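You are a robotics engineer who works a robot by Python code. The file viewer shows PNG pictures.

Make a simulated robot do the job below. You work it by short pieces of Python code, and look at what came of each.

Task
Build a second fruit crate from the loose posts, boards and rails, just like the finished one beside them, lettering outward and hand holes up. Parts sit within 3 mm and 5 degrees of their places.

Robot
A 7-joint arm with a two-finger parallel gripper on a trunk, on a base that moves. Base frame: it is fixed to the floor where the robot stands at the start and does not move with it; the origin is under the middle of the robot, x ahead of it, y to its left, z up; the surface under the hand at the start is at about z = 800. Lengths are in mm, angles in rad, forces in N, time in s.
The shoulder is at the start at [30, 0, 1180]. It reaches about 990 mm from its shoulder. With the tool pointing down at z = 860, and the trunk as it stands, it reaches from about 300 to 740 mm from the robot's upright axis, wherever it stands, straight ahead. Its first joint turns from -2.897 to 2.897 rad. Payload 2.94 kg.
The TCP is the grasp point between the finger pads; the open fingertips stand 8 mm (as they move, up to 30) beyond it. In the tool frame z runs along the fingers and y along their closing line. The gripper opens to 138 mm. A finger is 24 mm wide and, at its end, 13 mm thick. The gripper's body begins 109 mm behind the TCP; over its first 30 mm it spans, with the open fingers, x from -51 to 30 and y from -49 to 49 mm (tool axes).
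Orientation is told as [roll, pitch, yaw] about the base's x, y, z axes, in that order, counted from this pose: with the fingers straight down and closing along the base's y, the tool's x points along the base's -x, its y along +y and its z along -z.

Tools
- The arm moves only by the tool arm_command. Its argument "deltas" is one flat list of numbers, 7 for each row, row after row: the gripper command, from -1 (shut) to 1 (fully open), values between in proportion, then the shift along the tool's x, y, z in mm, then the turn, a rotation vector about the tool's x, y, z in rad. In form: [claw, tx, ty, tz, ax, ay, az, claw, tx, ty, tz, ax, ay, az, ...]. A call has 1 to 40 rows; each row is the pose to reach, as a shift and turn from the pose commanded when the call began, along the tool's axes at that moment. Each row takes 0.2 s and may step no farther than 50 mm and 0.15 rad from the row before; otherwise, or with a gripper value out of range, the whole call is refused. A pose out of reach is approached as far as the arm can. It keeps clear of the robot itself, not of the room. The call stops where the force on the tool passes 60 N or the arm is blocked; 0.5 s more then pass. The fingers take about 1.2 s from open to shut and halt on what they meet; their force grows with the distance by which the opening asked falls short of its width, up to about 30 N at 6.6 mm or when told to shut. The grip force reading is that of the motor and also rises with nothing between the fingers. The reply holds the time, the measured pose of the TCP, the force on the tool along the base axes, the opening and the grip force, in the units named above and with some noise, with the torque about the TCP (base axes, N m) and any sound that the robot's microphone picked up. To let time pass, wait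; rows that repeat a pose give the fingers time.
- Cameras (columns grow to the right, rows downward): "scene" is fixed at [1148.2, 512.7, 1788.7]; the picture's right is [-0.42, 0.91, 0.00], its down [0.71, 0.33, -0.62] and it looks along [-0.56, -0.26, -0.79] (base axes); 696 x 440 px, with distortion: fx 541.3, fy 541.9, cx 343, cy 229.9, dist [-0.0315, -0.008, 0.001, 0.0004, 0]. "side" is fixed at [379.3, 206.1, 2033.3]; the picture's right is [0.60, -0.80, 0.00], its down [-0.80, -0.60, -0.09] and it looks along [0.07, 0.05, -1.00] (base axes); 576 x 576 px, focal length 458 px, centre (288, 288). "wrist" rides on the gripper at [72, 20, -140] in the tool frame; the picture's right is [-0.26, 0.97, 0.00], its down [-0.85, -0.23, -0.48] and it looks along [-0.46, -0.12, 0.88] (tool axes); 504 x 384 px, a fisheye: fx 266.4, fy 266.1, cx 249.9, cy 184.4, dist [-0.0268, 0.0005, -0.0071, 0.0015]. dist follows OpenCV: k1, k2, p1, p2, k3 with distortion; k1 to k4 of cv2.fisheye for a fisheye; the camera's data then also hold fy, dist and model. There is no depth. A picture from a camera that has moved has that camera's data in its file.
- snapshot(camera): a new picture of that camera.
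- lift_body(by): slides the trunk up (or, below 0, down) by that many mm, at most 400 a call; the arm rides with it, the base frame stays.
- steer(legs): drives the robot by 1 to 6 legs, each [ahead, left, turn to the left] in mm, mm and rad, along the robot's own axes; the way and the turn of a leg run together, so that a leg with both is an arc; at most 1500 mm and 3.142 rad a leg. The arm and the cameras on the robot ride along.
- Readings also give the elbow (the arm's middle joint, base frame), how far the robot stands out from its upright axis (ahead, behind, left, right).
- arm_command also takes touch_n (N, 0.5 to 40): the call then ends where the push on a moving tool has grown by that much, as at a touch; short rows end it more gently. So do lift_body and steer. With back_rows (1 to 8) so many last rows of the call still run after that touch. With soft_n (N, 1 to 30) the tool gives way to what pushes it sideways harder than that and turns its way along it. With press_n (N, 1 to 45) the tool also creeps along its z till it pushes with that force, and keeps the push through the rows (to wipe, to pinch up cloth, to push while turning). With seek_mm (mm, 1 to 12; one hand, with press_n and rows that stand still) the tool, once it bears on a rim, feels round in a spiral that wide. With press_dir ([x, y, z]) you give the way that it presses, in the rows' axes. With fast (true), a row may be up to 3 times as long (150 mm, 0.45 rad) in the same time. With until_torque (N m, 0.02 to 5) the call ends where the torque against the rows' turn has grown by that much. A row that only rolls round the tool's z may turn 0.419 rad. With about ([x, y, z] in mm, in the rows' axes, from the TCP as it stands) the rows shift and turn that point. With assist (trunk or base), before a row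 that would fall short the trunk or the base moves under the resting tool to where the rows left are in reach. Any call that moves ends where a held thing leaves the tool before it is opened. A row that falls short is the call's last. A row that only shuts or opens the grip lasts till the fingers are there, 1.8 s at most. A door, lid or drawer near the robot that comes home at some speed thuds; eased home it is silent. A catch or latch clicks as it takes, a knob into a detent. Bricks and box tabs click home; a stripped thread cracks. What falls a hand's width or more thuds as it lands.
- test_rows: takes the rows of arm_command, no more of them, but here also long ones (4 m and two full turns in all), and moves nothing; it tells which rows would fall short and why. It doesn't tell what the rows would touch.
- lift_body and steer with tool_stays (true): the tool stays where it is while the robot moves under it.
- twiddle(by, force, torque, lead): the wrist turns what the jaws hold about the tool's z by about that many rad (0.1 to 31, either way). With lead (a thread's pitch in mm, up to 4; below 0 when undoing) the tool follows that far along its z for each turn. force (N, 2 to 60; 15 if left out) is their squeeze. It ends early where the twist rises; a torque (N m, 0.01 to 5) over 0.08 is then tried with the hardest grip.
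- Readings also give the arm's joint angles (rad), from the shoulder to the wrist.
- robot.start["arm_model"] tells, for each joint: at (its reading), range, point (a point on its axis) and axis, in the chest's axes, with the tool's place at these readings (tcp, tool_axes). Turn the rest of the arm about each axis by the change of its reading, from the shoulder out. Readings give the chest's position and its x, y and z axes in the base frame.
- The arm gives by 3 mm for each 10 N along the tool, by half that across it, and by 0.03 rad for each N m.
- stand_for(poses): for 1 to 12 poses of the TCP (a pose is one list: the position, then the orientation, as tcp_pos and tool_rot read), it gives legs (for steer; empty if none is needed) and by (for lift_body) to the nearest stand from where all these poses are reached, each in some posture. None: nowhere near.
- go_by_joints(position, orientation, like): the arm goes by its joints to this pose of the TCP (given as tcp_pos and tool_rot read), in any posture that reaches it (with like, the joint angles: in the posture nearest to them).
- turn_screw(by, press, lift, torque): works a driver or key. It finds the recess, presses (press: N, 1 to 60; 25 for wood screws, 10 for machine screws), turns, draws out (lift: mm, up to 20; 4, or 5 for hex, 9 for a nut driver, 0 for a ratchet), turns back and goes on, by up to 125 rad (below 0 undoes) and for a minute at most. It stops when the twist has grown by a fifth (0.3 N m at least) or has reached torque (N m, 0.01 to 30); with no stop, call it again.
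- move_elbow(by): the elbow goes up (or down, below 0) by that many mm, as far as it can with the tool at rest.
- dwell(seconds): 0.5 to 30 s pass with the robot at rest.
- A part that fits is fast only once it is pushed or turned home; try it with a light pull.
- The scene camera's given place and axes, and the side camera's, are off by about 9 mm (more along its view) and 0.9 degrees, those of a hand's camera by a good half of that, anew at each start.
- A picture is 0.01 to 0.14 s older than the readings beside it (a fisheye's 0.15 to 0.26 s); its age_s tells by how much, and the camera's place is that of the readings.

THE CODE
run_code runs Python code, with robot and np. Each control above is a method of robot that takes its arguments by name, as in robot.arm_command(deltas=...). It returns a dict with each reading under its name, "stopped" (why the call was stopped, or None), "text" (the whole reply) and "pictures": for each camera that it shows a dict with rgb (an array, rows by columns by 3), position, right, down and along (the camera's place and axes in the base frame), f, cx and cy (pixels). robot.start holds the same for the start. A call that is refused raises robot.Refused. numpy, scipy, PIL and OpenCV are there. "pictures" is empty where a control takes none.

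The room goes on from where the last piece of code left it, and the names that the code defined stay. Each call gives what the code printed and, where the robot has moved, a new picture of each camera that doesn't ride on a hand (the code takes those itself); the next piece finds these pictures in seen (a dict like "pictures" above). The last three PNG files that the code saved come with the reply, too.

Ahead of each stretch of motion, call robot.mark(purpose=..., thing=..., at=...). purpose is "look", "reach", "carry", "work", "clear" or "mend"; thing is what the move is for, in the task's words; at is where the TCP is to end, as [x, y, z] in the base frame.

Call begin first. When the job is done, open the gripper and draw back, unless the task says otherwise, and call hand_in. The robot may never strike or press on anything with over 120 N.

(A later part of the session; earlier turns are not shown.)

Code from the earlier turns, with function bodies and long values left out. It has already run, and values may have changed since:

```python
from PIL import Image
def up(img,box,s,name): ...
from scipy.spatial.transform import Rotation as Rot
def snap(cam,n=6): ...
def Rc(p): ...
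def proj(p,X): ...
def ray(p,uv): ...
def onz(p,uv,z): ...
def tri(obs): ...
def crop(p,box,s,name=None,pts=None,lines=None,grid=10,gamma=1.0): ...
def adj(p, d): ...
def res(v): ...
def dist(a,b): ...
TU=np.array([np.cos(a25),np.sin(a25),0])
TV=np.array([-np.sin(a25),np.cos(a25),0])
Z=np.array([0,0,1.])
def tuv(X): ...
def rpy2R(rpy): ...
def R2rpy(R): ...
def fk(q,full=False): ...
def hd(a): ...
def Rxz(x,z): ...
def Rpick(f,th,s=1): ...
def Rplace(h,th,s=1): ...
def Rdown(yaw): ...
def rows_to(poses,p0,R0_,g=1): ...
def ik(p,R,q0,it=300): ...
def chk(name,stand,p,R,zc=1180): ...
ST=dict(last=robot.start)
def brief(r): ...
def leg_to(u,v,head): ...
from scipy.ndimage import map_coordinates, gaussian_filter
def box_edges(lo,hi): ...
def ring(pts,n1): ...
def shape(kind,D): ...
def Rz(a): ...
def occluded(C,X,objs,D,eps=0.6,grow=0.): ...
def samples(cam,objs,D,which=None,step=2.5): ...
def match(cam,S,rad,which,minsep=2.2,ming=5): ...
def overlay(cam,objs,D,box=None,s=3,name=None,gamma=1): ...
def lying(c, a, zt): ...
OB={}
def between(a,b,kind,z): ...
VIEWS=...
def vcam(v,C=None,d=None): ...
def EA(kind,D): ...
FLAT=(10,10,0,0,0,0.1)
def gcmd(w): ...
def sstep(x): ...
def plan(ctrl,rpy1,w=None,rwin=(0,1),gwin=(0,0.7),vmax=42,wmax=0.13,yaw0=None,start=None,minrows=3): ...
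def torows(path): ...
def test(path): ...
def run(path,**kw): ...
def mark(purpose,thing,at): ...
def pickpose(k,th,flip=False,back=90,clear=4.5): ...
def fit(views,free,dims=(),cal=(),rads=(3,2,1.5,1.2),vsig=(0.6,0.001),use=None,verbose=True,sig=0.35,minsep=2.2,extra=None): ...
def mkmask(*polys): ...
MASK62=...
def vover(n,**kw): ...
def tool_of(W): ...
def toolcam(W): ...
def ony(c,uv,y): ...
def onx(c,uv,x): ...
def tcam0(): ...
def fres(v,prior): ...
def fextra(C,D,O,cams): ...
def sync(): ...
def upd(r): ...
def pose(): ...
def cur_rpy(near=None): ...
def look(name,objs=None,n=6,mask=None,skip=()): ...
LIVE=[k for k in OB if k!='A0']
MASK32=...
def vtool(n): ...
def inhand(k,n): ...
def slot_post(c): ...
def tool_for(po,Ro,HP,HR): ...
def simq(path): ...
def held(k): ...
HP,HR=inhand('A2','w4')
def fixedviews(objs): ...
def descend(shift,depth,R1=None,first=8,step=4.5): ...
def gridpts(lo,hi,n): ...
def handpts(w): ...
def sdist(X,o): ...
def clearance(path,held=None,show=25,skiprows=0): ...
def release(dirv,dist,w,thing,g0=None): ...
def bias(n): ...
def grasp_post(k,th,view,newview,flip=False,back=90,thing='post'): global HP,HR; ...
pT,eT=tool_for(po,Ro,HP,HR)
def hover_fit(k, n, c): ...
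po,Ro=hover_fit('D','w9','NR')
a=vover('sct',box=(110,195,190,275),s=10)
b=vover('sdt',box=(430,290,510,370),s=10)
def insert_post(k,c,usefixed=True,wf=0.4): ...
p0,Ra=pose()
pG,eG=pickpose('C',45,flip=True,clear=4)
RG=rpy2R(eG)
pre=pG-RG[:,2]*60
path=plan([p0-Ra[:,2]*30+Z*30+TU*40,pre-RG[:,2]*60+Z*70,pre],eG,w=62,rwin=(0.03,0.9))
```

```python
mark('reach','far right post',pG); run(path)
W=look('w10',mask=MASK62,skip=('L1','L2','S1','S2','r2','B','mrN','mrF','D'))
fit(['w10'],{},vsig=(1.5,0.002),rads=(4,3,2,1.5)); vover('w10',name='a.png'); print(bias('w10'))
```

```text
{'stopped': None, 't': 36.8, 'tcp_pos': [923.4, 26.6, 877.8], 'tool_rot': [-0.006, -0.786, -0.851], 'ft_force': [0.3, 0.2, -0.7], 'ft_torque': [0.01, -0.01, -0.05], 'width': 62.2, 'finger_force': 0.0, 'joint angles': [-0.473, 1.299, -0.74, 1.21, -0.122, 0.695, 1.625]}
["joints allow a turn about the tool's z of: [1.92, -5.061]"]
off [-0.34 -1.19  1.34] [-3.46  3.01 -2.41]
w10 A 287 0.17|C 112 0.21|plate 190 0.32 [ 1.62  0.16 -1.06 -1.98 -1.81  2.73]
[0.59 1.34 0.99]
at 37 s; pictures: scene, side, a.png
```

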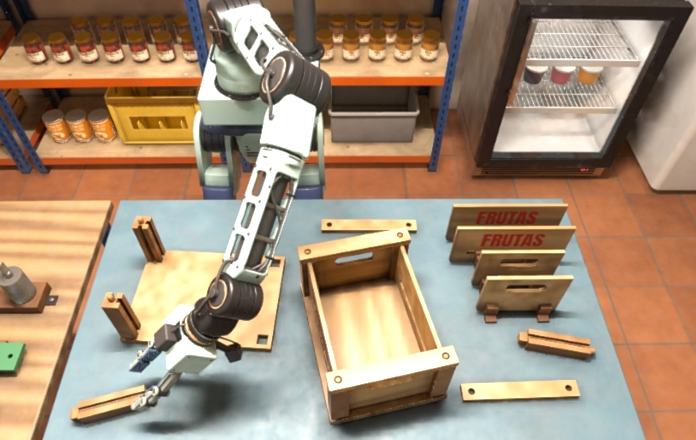

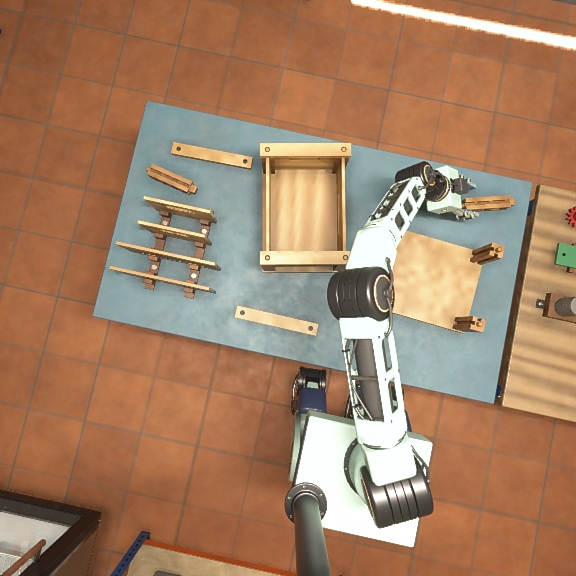

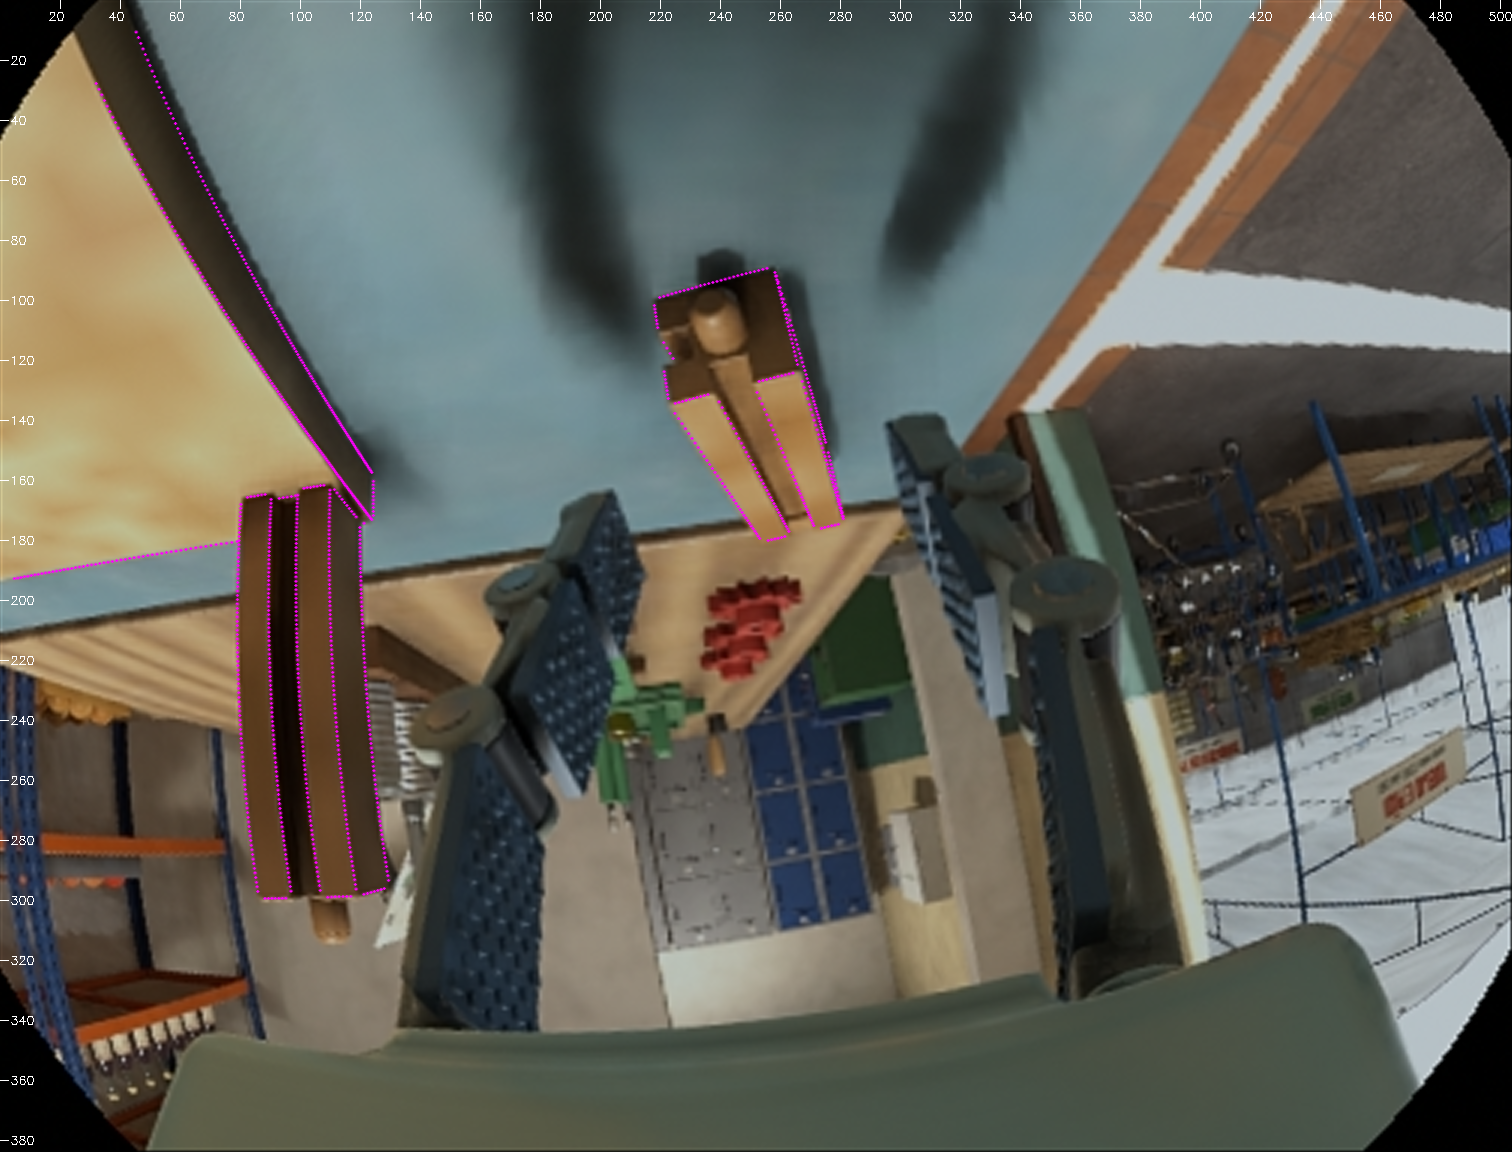

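```python
grasp_post('C',45,'w10','w11',flip=True,thing='far right post')
po,Ro=slot_post('NL'); pT,eT=tool_for(po,Ro,HP,HR); print(po,pT,eT)
p0=pose()[0]
path=plan([p0+Z*150+TV*10,(p0+pT)/2+Z*150,pT+Z*140-TV*20,pT+Z*28],eT,rwin=(0.06,0.92)); path.append(path[-1])
clearance(path,held='C',show=40); test(path)
print('at the seat:'); clearance([(pT,rpy2R(eT),48)],show=40)
```

```text
('fing', 'table') [(3, 6), (4, 3), (5, 3), (6, 3)]
('fing', 'C') [(5, -6), (6, -6)]
q end [-0.38  1.41 -0.73  1.11 -0.12  0.65  1.62] q min [-0.46  1.31 -0.74  1.11 -0.12  0.65  1.62] q max [-0.38  1.41 -0.73  1.21 -0.12  0.68  1.63]
7 rows: every row is in reach
{'stopped': None, 't': 39.1, 'tcp_pos': [951.1, -2.7, 833.1], 'tool_rot': [0.007, -0.78, -0.852], 'ft_force': [-0.6, 0.2, 0.6], 'ft_torque': [-0.01, -0.01, -0.01], 'width': 32.1, 'finger_force': 29.9, 'joint angles': [-0.374, 1.403, -0.724, 1.107, -0.112, 0.642, 1.618]}
['mean force: [-0.02, 0.78, -0.05]', "joints allow a turn about the tool's z of: [1.92, -5.061]"]
off [ 1.48  1.58 -0.65] [ 9.77 -0.16  3.14]
w11 A 284 0.16|C 112 0.20|plate 175 0.28 [ 0.64  0.51 -1.03 -3.63 -3.6   1.4 ]
C [1009.44  -71.39  816.4 ] yaw -49.34 z-axis [-0.6515, 0.7586, 0.0] +- [0.22 0.56 2.22]
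[-51.58  -0.67  75.88] [[0.0007, -0.704, 0.7102], [-1.0, 0.0062, 0.0072], [-0.0095, -0.7102, -0.7039]]
[565.19  90.88 818.16] [581.65  97.05 908.22] [0.01 0.79 0.36]
('fing', 'table') [(0, 20)]
('held', 'table') [(0, 16), (19, 31), (20, 31)]
('fing', 'mrN') [(17, 39), (18, 26), (19, 22), (20, 22)]
('fing', 'mbody') [(18, 33), (19, 28), (20, 28)]
('held', 'plate') [(18, 23), (19, 13), (20, 13)]
q end [-0.01  0.96  0.13  1.43  0.04  1.53  0.19] q min [-0.4   0.62 -0.73  1.14 -0.13  0.56  0.18] q max [0.12 1.36 0.13 1.61 0.1  1.59 1.6 ]
21 rows: every row is in reach
at the seat:
('fing', 'mrN') [(0, 17)]
('fing', 'mbody') [(0, 13)]
('body', 'mrN') [(0, 39)]
('body', 'mbody') [(0, 40)]
q end [ 0.08  1.03  0.26  1.42 -0.06  1.49  0.26] q min [ 0.08  1.03  0.26  1.42 -0.06  1.49  0.26] q max [ 0.08  1.03  0.26  1.42 -0.06  1.49  0.26]
at 39 s; pictures: scene, side, a.png
```

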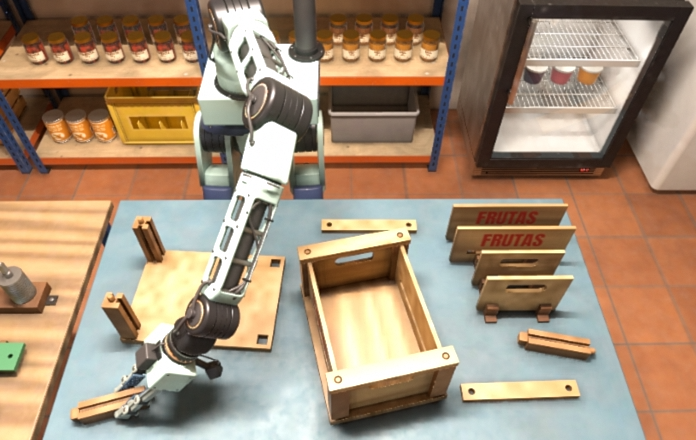

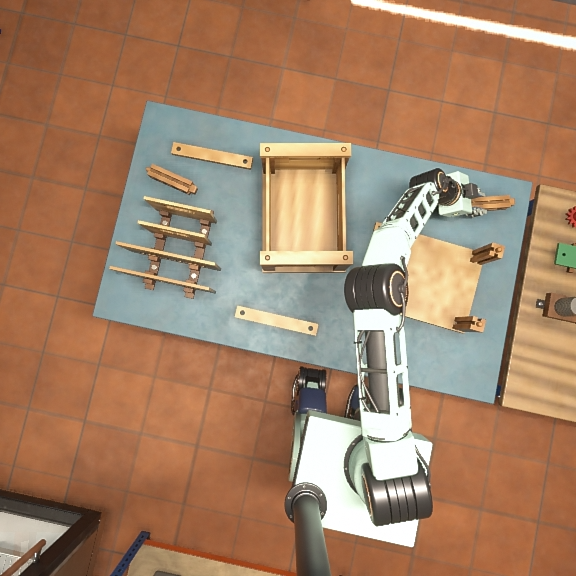

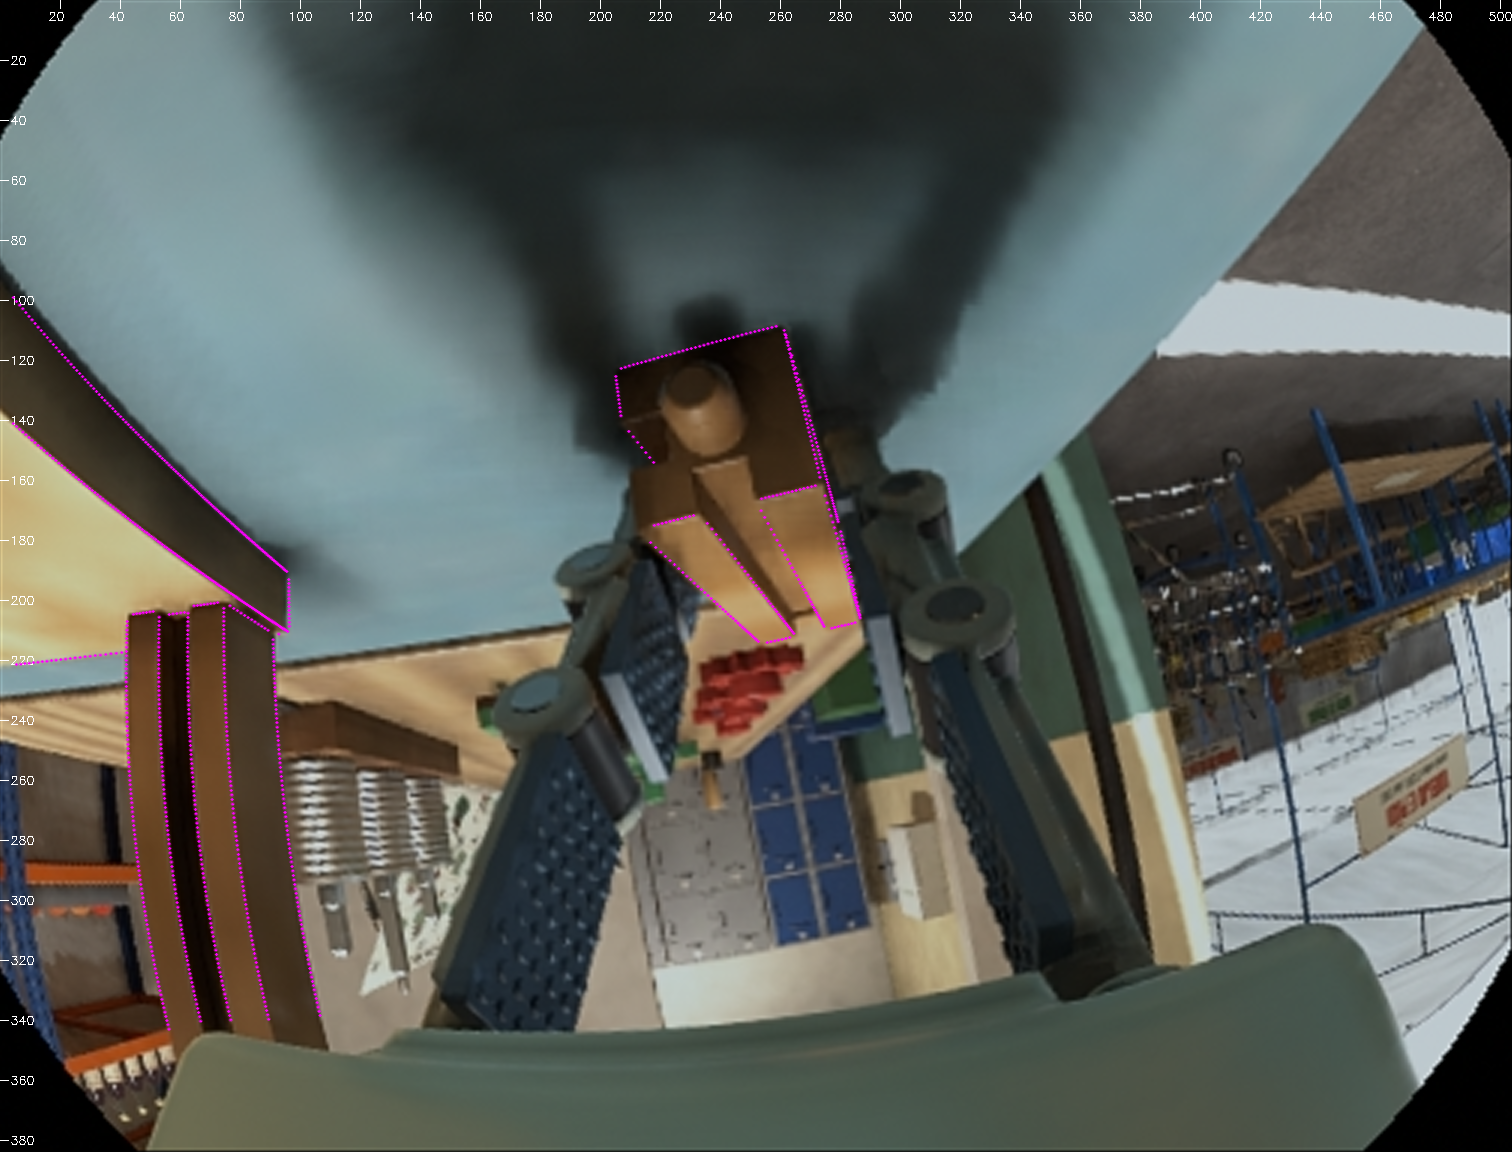

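```python
mark('carry','post',pT); run(path)
held('C')
po,Ro=hover_fit('C','w12','NL')
a=vover('sct',box=(235,195,315,275),s=10); b=vover('sdt',box=(330,260,410,340),s=10); Image.fromarray(np.hstack([a,b])).save('b.png')
```

```text
{'stopped': None, 't': 43.5, 'tcp_pos': [579.2, 98.8, 935.2], 'tool_rot': [0.001, 0.791, 0.352], 'ft_force': [0.0, 0.1, 0.0], 'ft_torque': [-0.03, -0.03, -0.04], 'width': 32.1, 'finger_force': 29.6, 'joint angles': [-0.002, 0.962, 0.148, 1.433, 0.033, 1.529, 0.204]}
["joints allow a turn about the tool's z of: [3.491, -4.014]"]
off [-0.43  2.19 -1.57] [-6.77 -2.76 -4.69]
plate moved [ 0.03 -0.03  0.  ] 20.896871640776173
w12 plate 89 0.11 [-2.99 -2.14 -1.02  0.33 -2.39 -1.69]
post-hole [-1.45 -1.61 28.63] rot [-8.72 -2.34 -3.83]
at 44 s; pictures: scene, side, a.png, b.png
```

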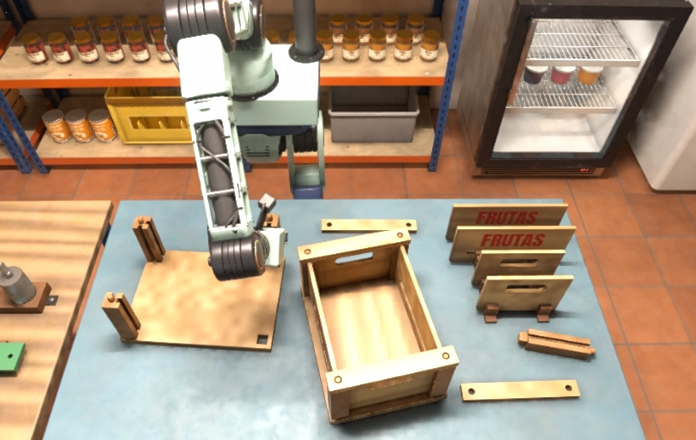

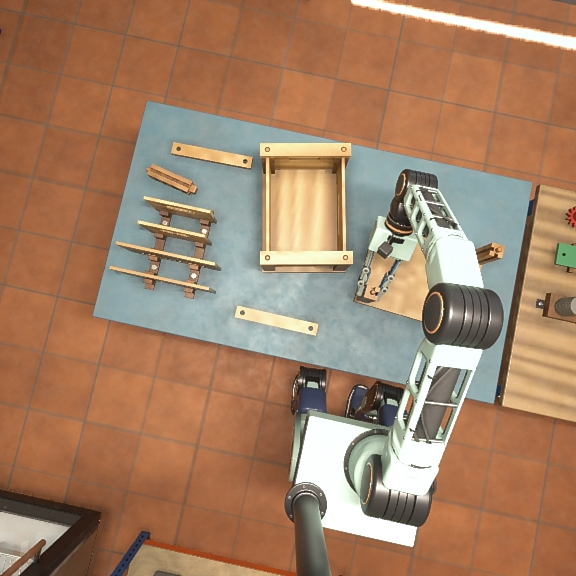

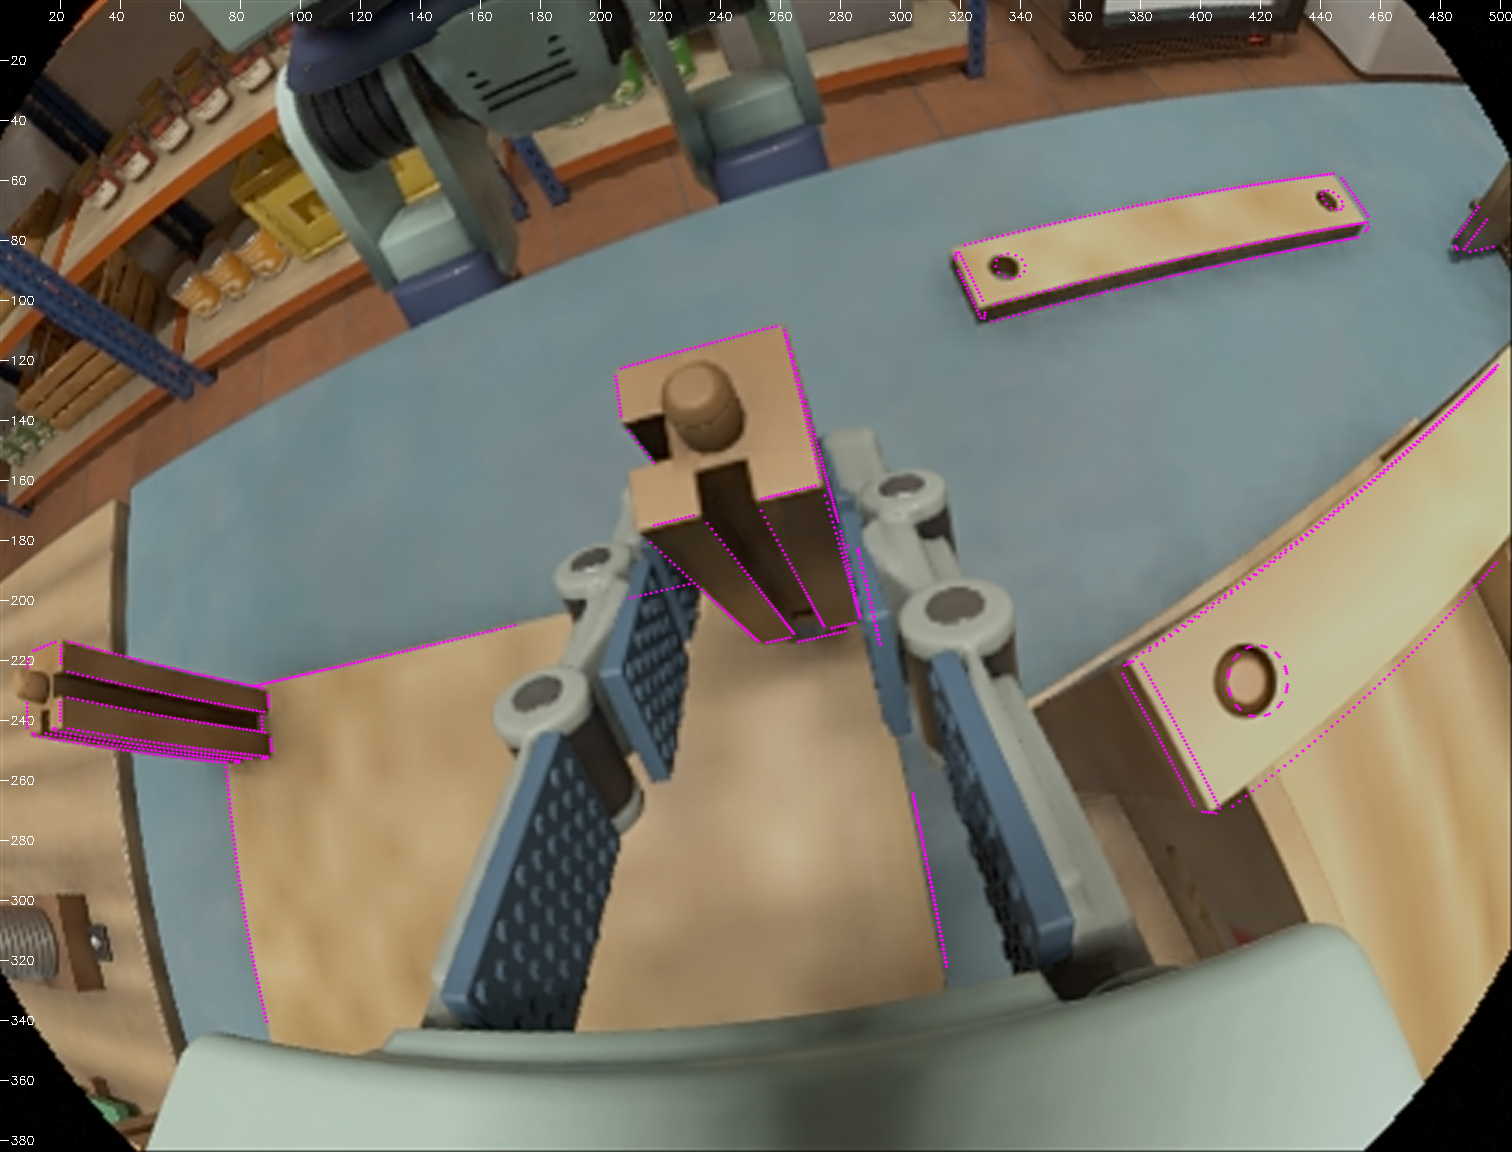

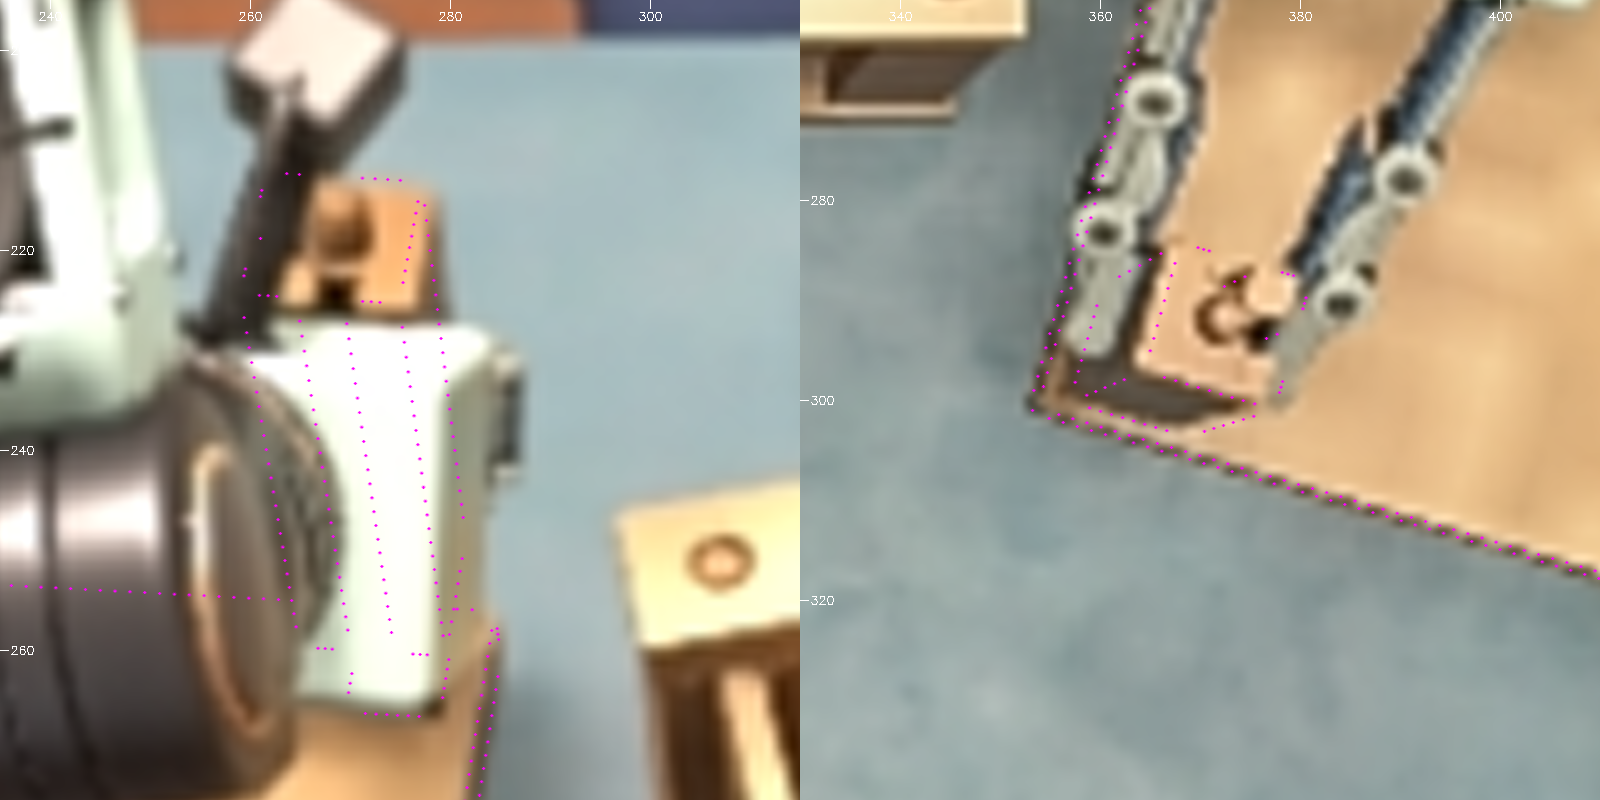

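```python
VIEWS['w12']['skip']=('C','L1','L2','S1','S2','B','r2','mrF'); VIEWS['w12']['d']=np.zeros(6)
fit(['w12'],{},use=['r1','mrN'],vsig=(1.5,0.002),rads=(3,2,1.5))
p,R=vtool('w12'); OB['C']=dict(kind='post',p=p+R@HP,R=R@HR); po,Ro=slot_post('NL'); print('post-hole',OB['C']['p']-po)
vover('w12',name='a.png',gamma=0.8); vover('w12',box=(220,170,340,340),s=8,name='c.png',gamma=0.8)
a=vover('sct',box=(235,195,315,275),s=10); b=vover('sdt',box=(330,260,410,340),s=10); Image.fromarray(np.hstack([a,b])).save('b.png')
```

```text
w12 mrN 107 0.16|r1 205 0.08 [-1.59 -1.84 -2.83  2.1  -0.55 -0.67]
post-hole [-1.45  0.58 30.03]
at 44 s; pictures: a.png, c.png, b.png
```

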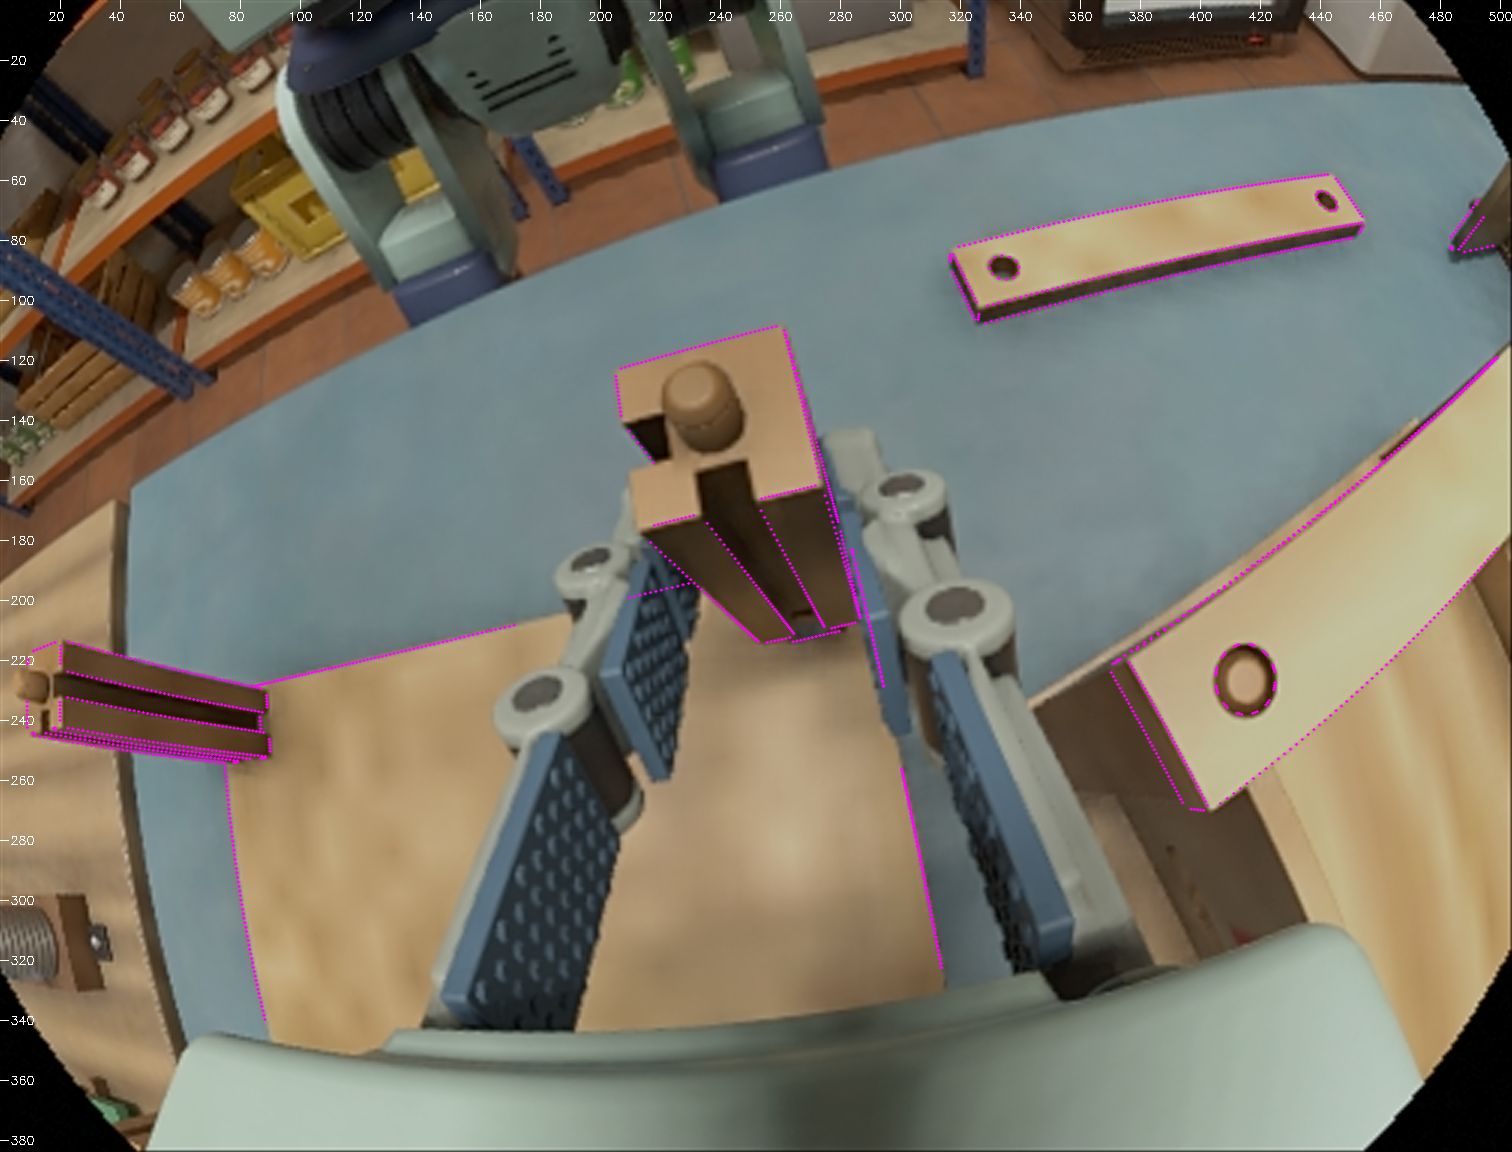

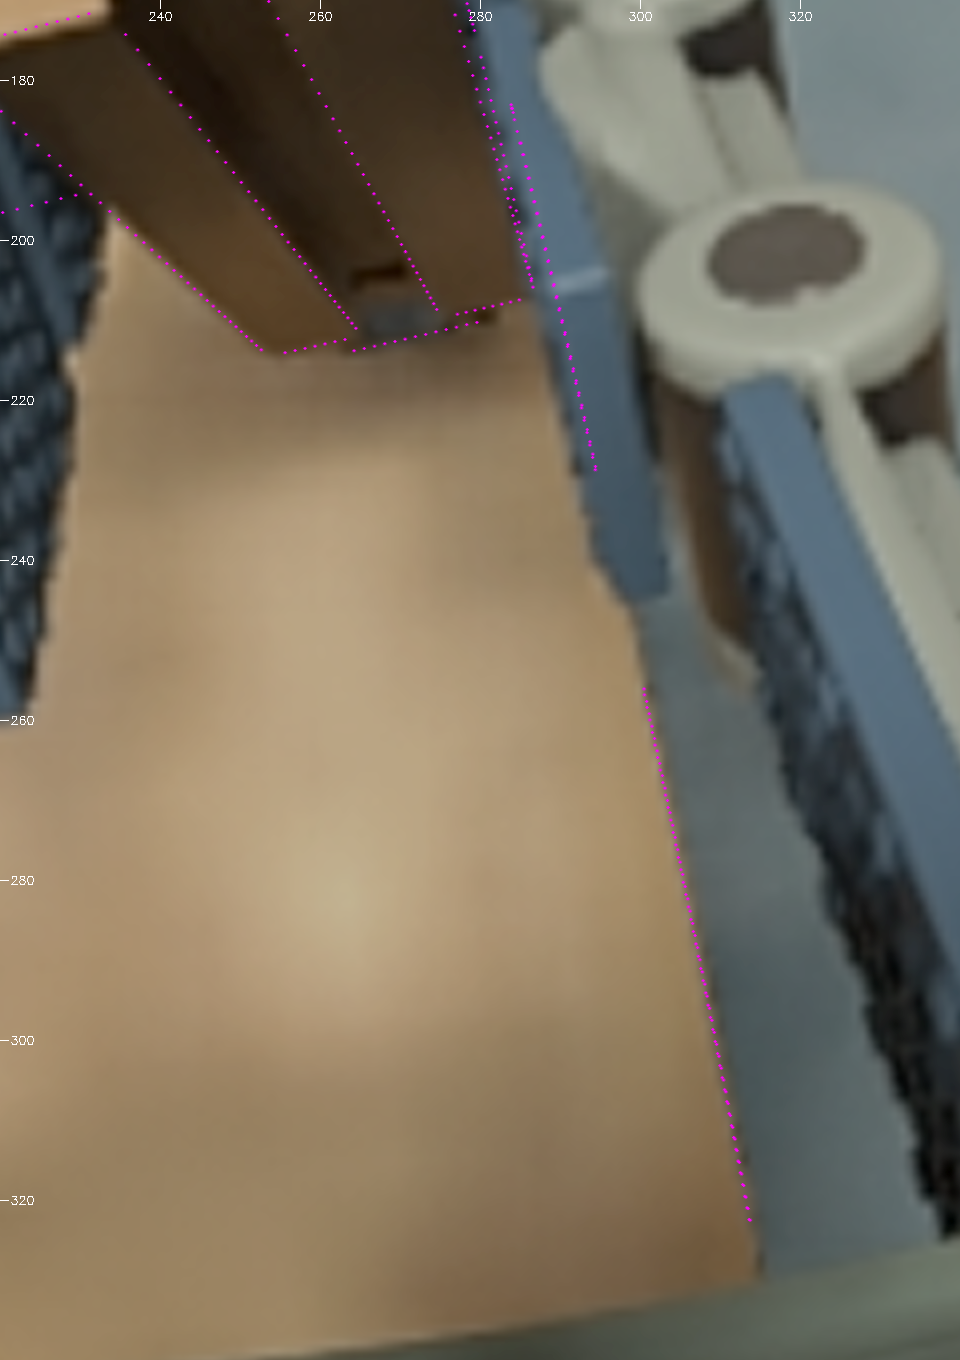

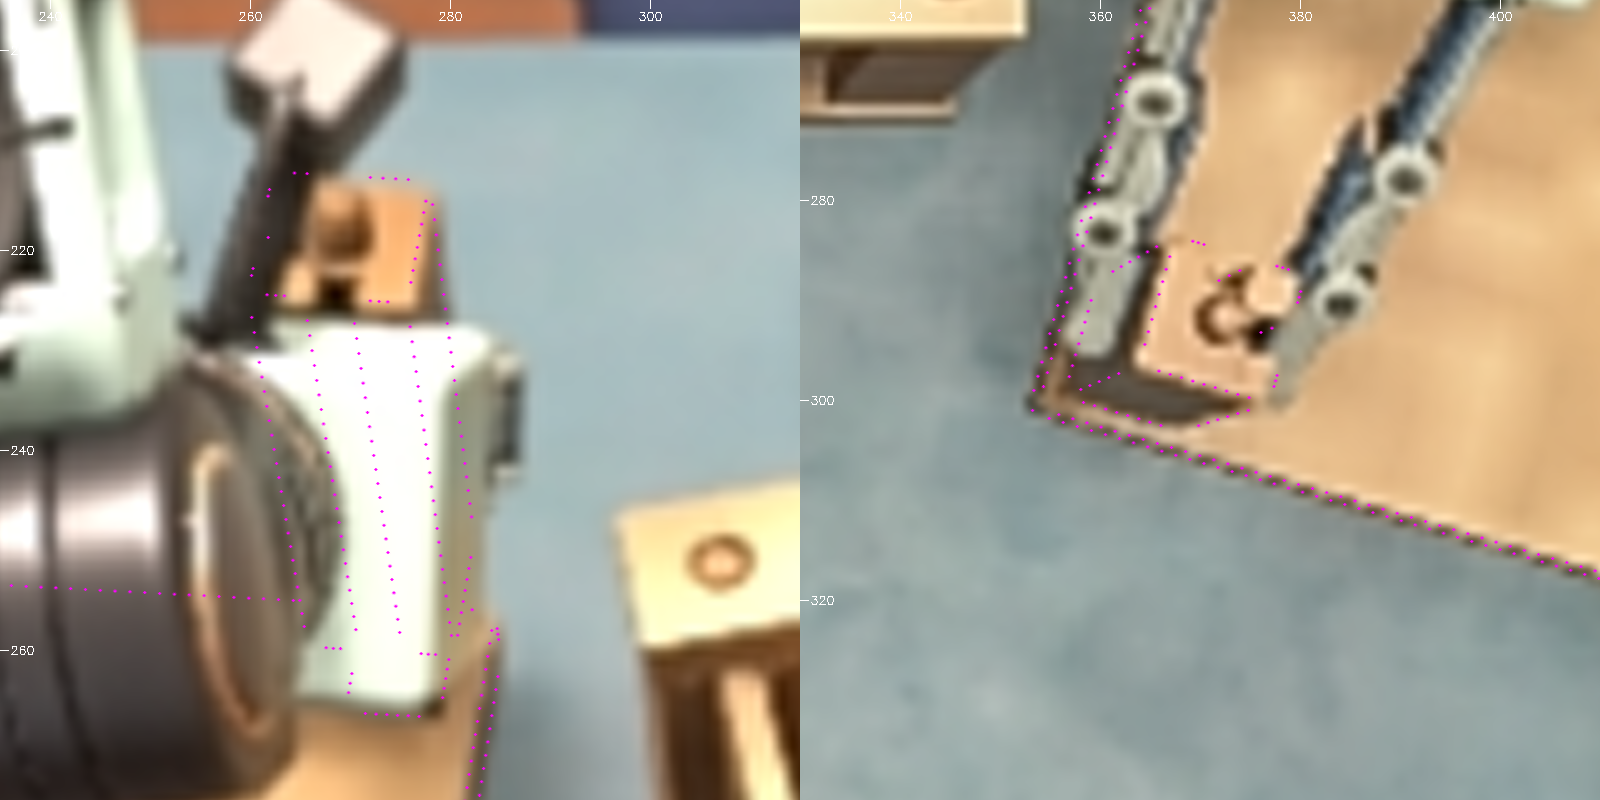

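```python
def match(cam,S,rad,which,minsep=2.2,ming=5):
    if not S: return []
    img=cam['rgb'].astype(float); uv=np.array([s['uv'] for s in S]); n=np.array([s['n'] for s in S]); key=np.array([hash((s['o'],s['j'])) for s in S])
    ss=np.arange(-rad-1,rad+1.01,0.25); tv=np.stack([n[:,1],-n[:,0]],1); prof=0
    for k in (-1,0,1):
        P=uv[:,None,:]+n[:,None,:]*ss[None,:,None]+k*tv[:,None,:]*0.8
        prof=prof+np.stack([map_coordinates(img[...,c],[P[...,1],P[...,0]],order=1,mode='nearest') for c in range(3)],-1)/3
    g=np.linalg.norm(prof[:,4:]-prof[:,:-4],axis=2); s2=ss[2:-2]; out=[]
    for i,s in enumerate(S):
        if s['o'] not in which: continue
        d=uv-uv[i]; near=(key!=key[i])&(np.abs(d@tv[i])<2)&(np.abs(n@n[i])>0.93); off=d[near]@n[i]; off=off[np.abs(off)>0.55]
        if len(off) and np.abs(off).min()<minsep: continue
        hi=min([rad]+[o/2 for o in off if o>0]); lo=max([-rad]+[o/2 for o in off if o<0])
        gi=g[i]; c=[k for k in range(2,len(gi)-2) if gi[k]>=gi[k-1] and gi[k]>gi[k+1] and lo<=s2[k]<=hi and gi[k]>ming]
        if not c: continue
        k=max(c,key=lambda k:gi[k]*np.exp(-0.5*(s2[k]/rad)**2))
        a,b=max(k-4,0),min(k+5,len(gi)); wt=np.clip(gi[a:b]-0.6*gi[k],0,None); e=(wt*s2[a:b]).sum()/wt.sum()
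        out.append(dict(s,m=uv[i]+n[i]*e,g=gi[k]))
    return out
fit(['w12'],{},vsig=(1.5,0.002),rads=(1.5,1.2))
p,R=vtool('w12'); OB['C']=dict(kind='post',p=p+R@HP,R=R@HR); print('post-hole',OB['C']['p']-po)
OB['C']['p']=OB['C']['p']+np.array([0.2,0.4,-0.8])
d=insert_post('C','NL',usefixed=False)
W=look('tmp',mask=MASK32); held('C'); vover('tmp',name='a.png',gamma=0.8); del VIEWS['tmp']
```

```text
w12 D 110 0.12|mrN 204 0.30|plate 146 0.18|r1 205 0.07 [-1.88 -2.27 -3.26  0.8  -0.54  0.03]
post-hole [-1.39  0.38 30.53]
{'stopped': "stopped in row 8: the force on the tool changed by as much as was asked; the commanded pose now lies on the row's line, as far along as the tool got", 't': 45.8, 'tcp_pos': [580.9, 97.8, 909.1], 'tool_rot': [0.012, 0.792, 0.369], 'ft_force': [-0.9, 0.3, -0.3], 'ft_torque': [-0.01, 0.05, 0.0], 'width': 32.1, 'finger_force': 30.0, 'joint angles': [0.002, 1.018, 0.145, 1.412, 0.024, 1.494, 0.185]}
["joints allow a turn about the tool's z of: [3.491, -4.014]", "stopped in row 8: the force on the tool changed by as much as was asked; the commanded pose now lies on the row's line, as far along as the tool got"]
off [ 1.07 -1.84  5.82] [0.63 2.41 2.15]
went down 26.9130887050203 of 29.73305170530091
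at 46 s; pictures: scene, side, a.png
```

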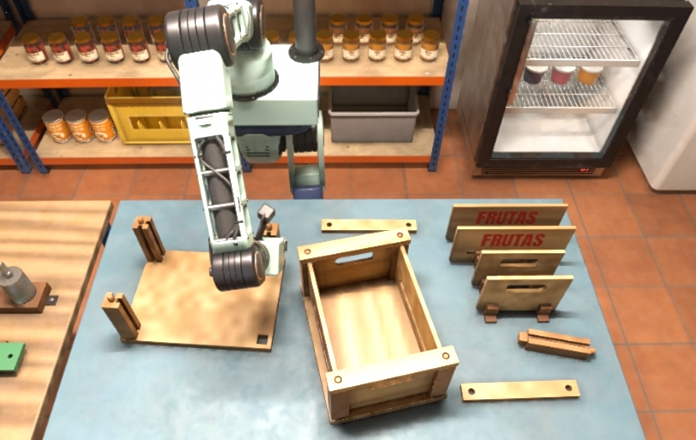

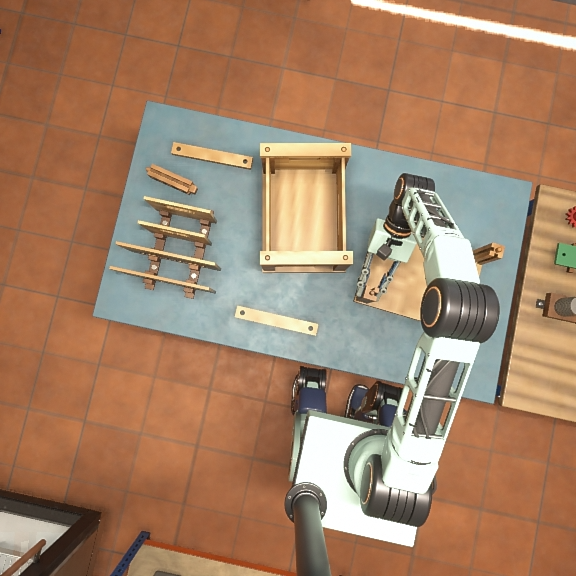

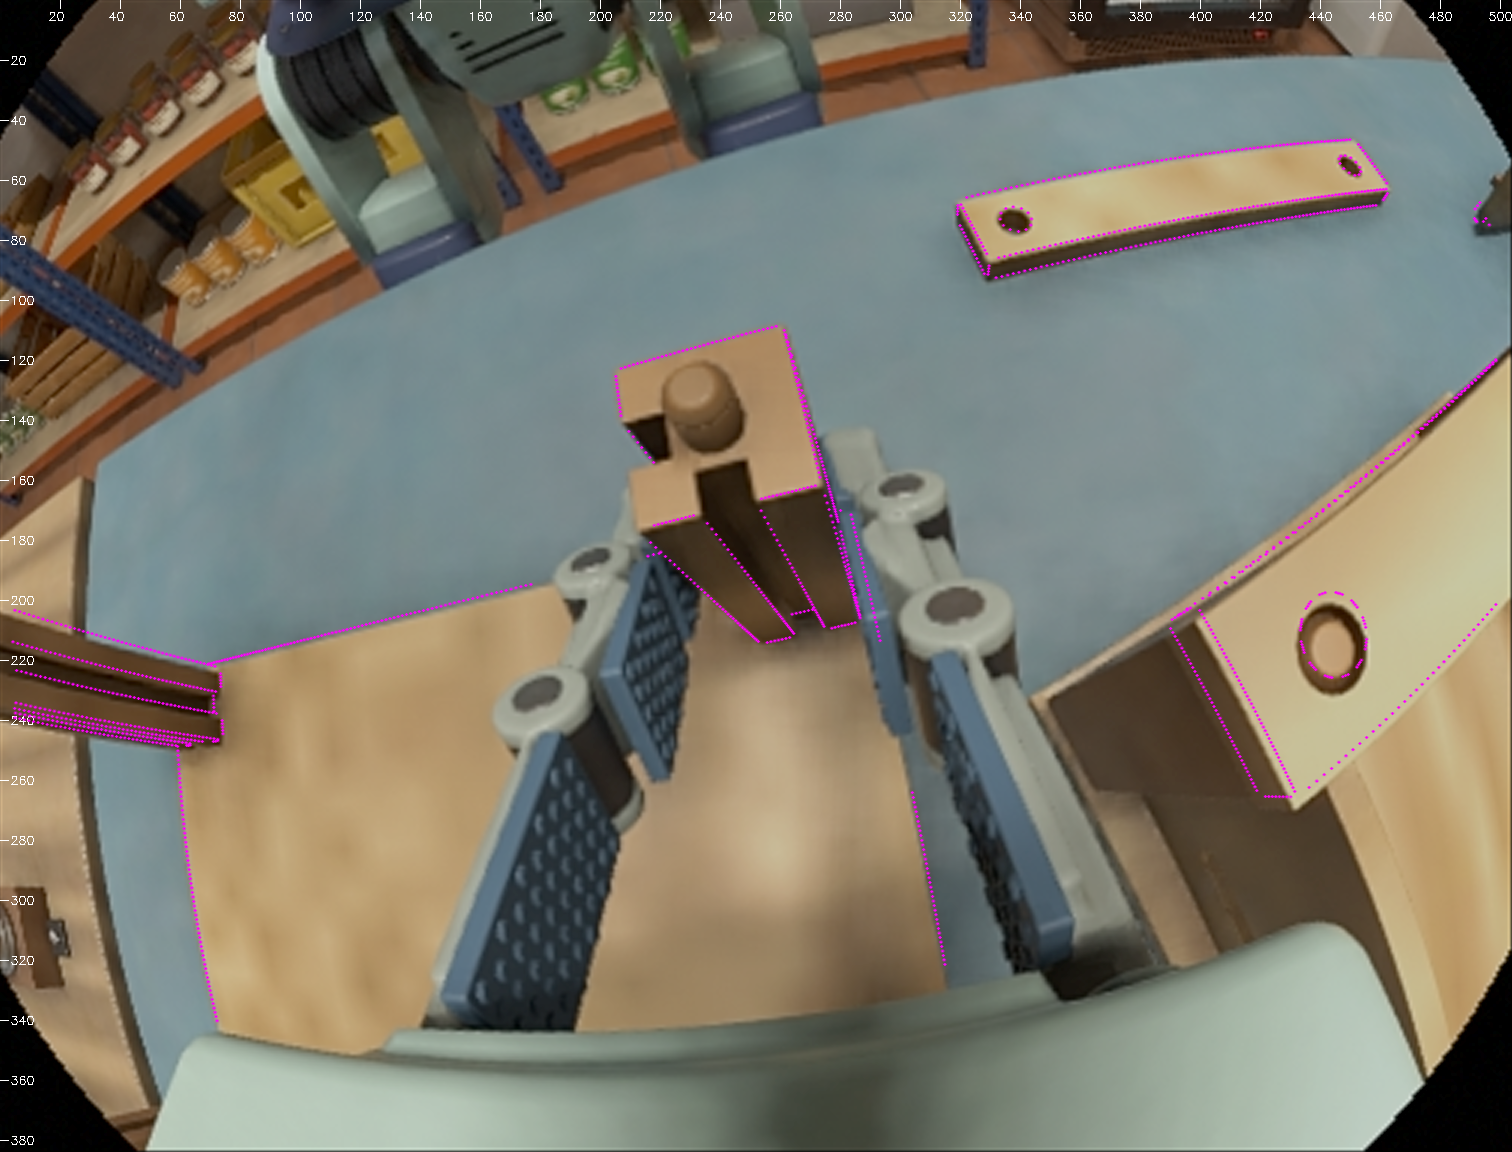

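```python
OB['C']=dict(kind='post',p=po.copy(),R=Ro.copy())
p0,Ra=pose(); e0=cur_rpy(); ST['g']=48
dv=-Ra[:,2]+Z*0.35; dv/=np.linalg.norm(dv)
clearance([(p0,Ra,48)]+plan([p0+dv*75],e0,vmax=32),show=25)
release(dv,75,48,'post')
fixedviews(['plate','A','C','D'])
for k in 'ACD': OB[k+'t']=dict(OB[k])
a=vover('sct',box=(90,195,300,360),s=6); Image.fromarray(a).save('a.png')
vover('sdt',box=(340,215,510,345),s=7,name='b.png');
```

```text
('fing', 'C') [(0, 7), (1, 7), (2, 7), (3, 8), (4, 20)]
('fing', 'mrN') [(0, 18), (1, 18), (2, 20), (3, 20), (4, 22), (5, 24)]
('fing', 'mbody') [(0, 15), (1, 17), (2, 18), (3, 22)]
q end [0.   1.   0.15 1.21 0.03 1.71 0.19] q min [0.   1.   0.14 1.21 0.02 1.5  0.18] q max [0.   1.02 0.15 1.41 0.03 1.71 0.19]
{'stopped': None, 't': 47.7, 'tcp_pos': [620.8, 110.4, 971.6], 'tool_rot': [0.012, 0.792, 0.369], 'ft_force': [0.1, -0.5, 0.5], 'ft_torque': [0.01, 0.0, 0.02], 'width': 48.2, 'finger_force': 0.1, 'joint angles': [0.0, 0.997, 0.145, 1.225, 0.028, 1.702, 0.19]}
["joints allow a turn about the tool's z of: [3.316, -3.84]"]
off [-1.32 -0.06  2.69] [-1.97 -0.48  0.11]
at 48 s; pictures: scene, side, a.png, b.png
```

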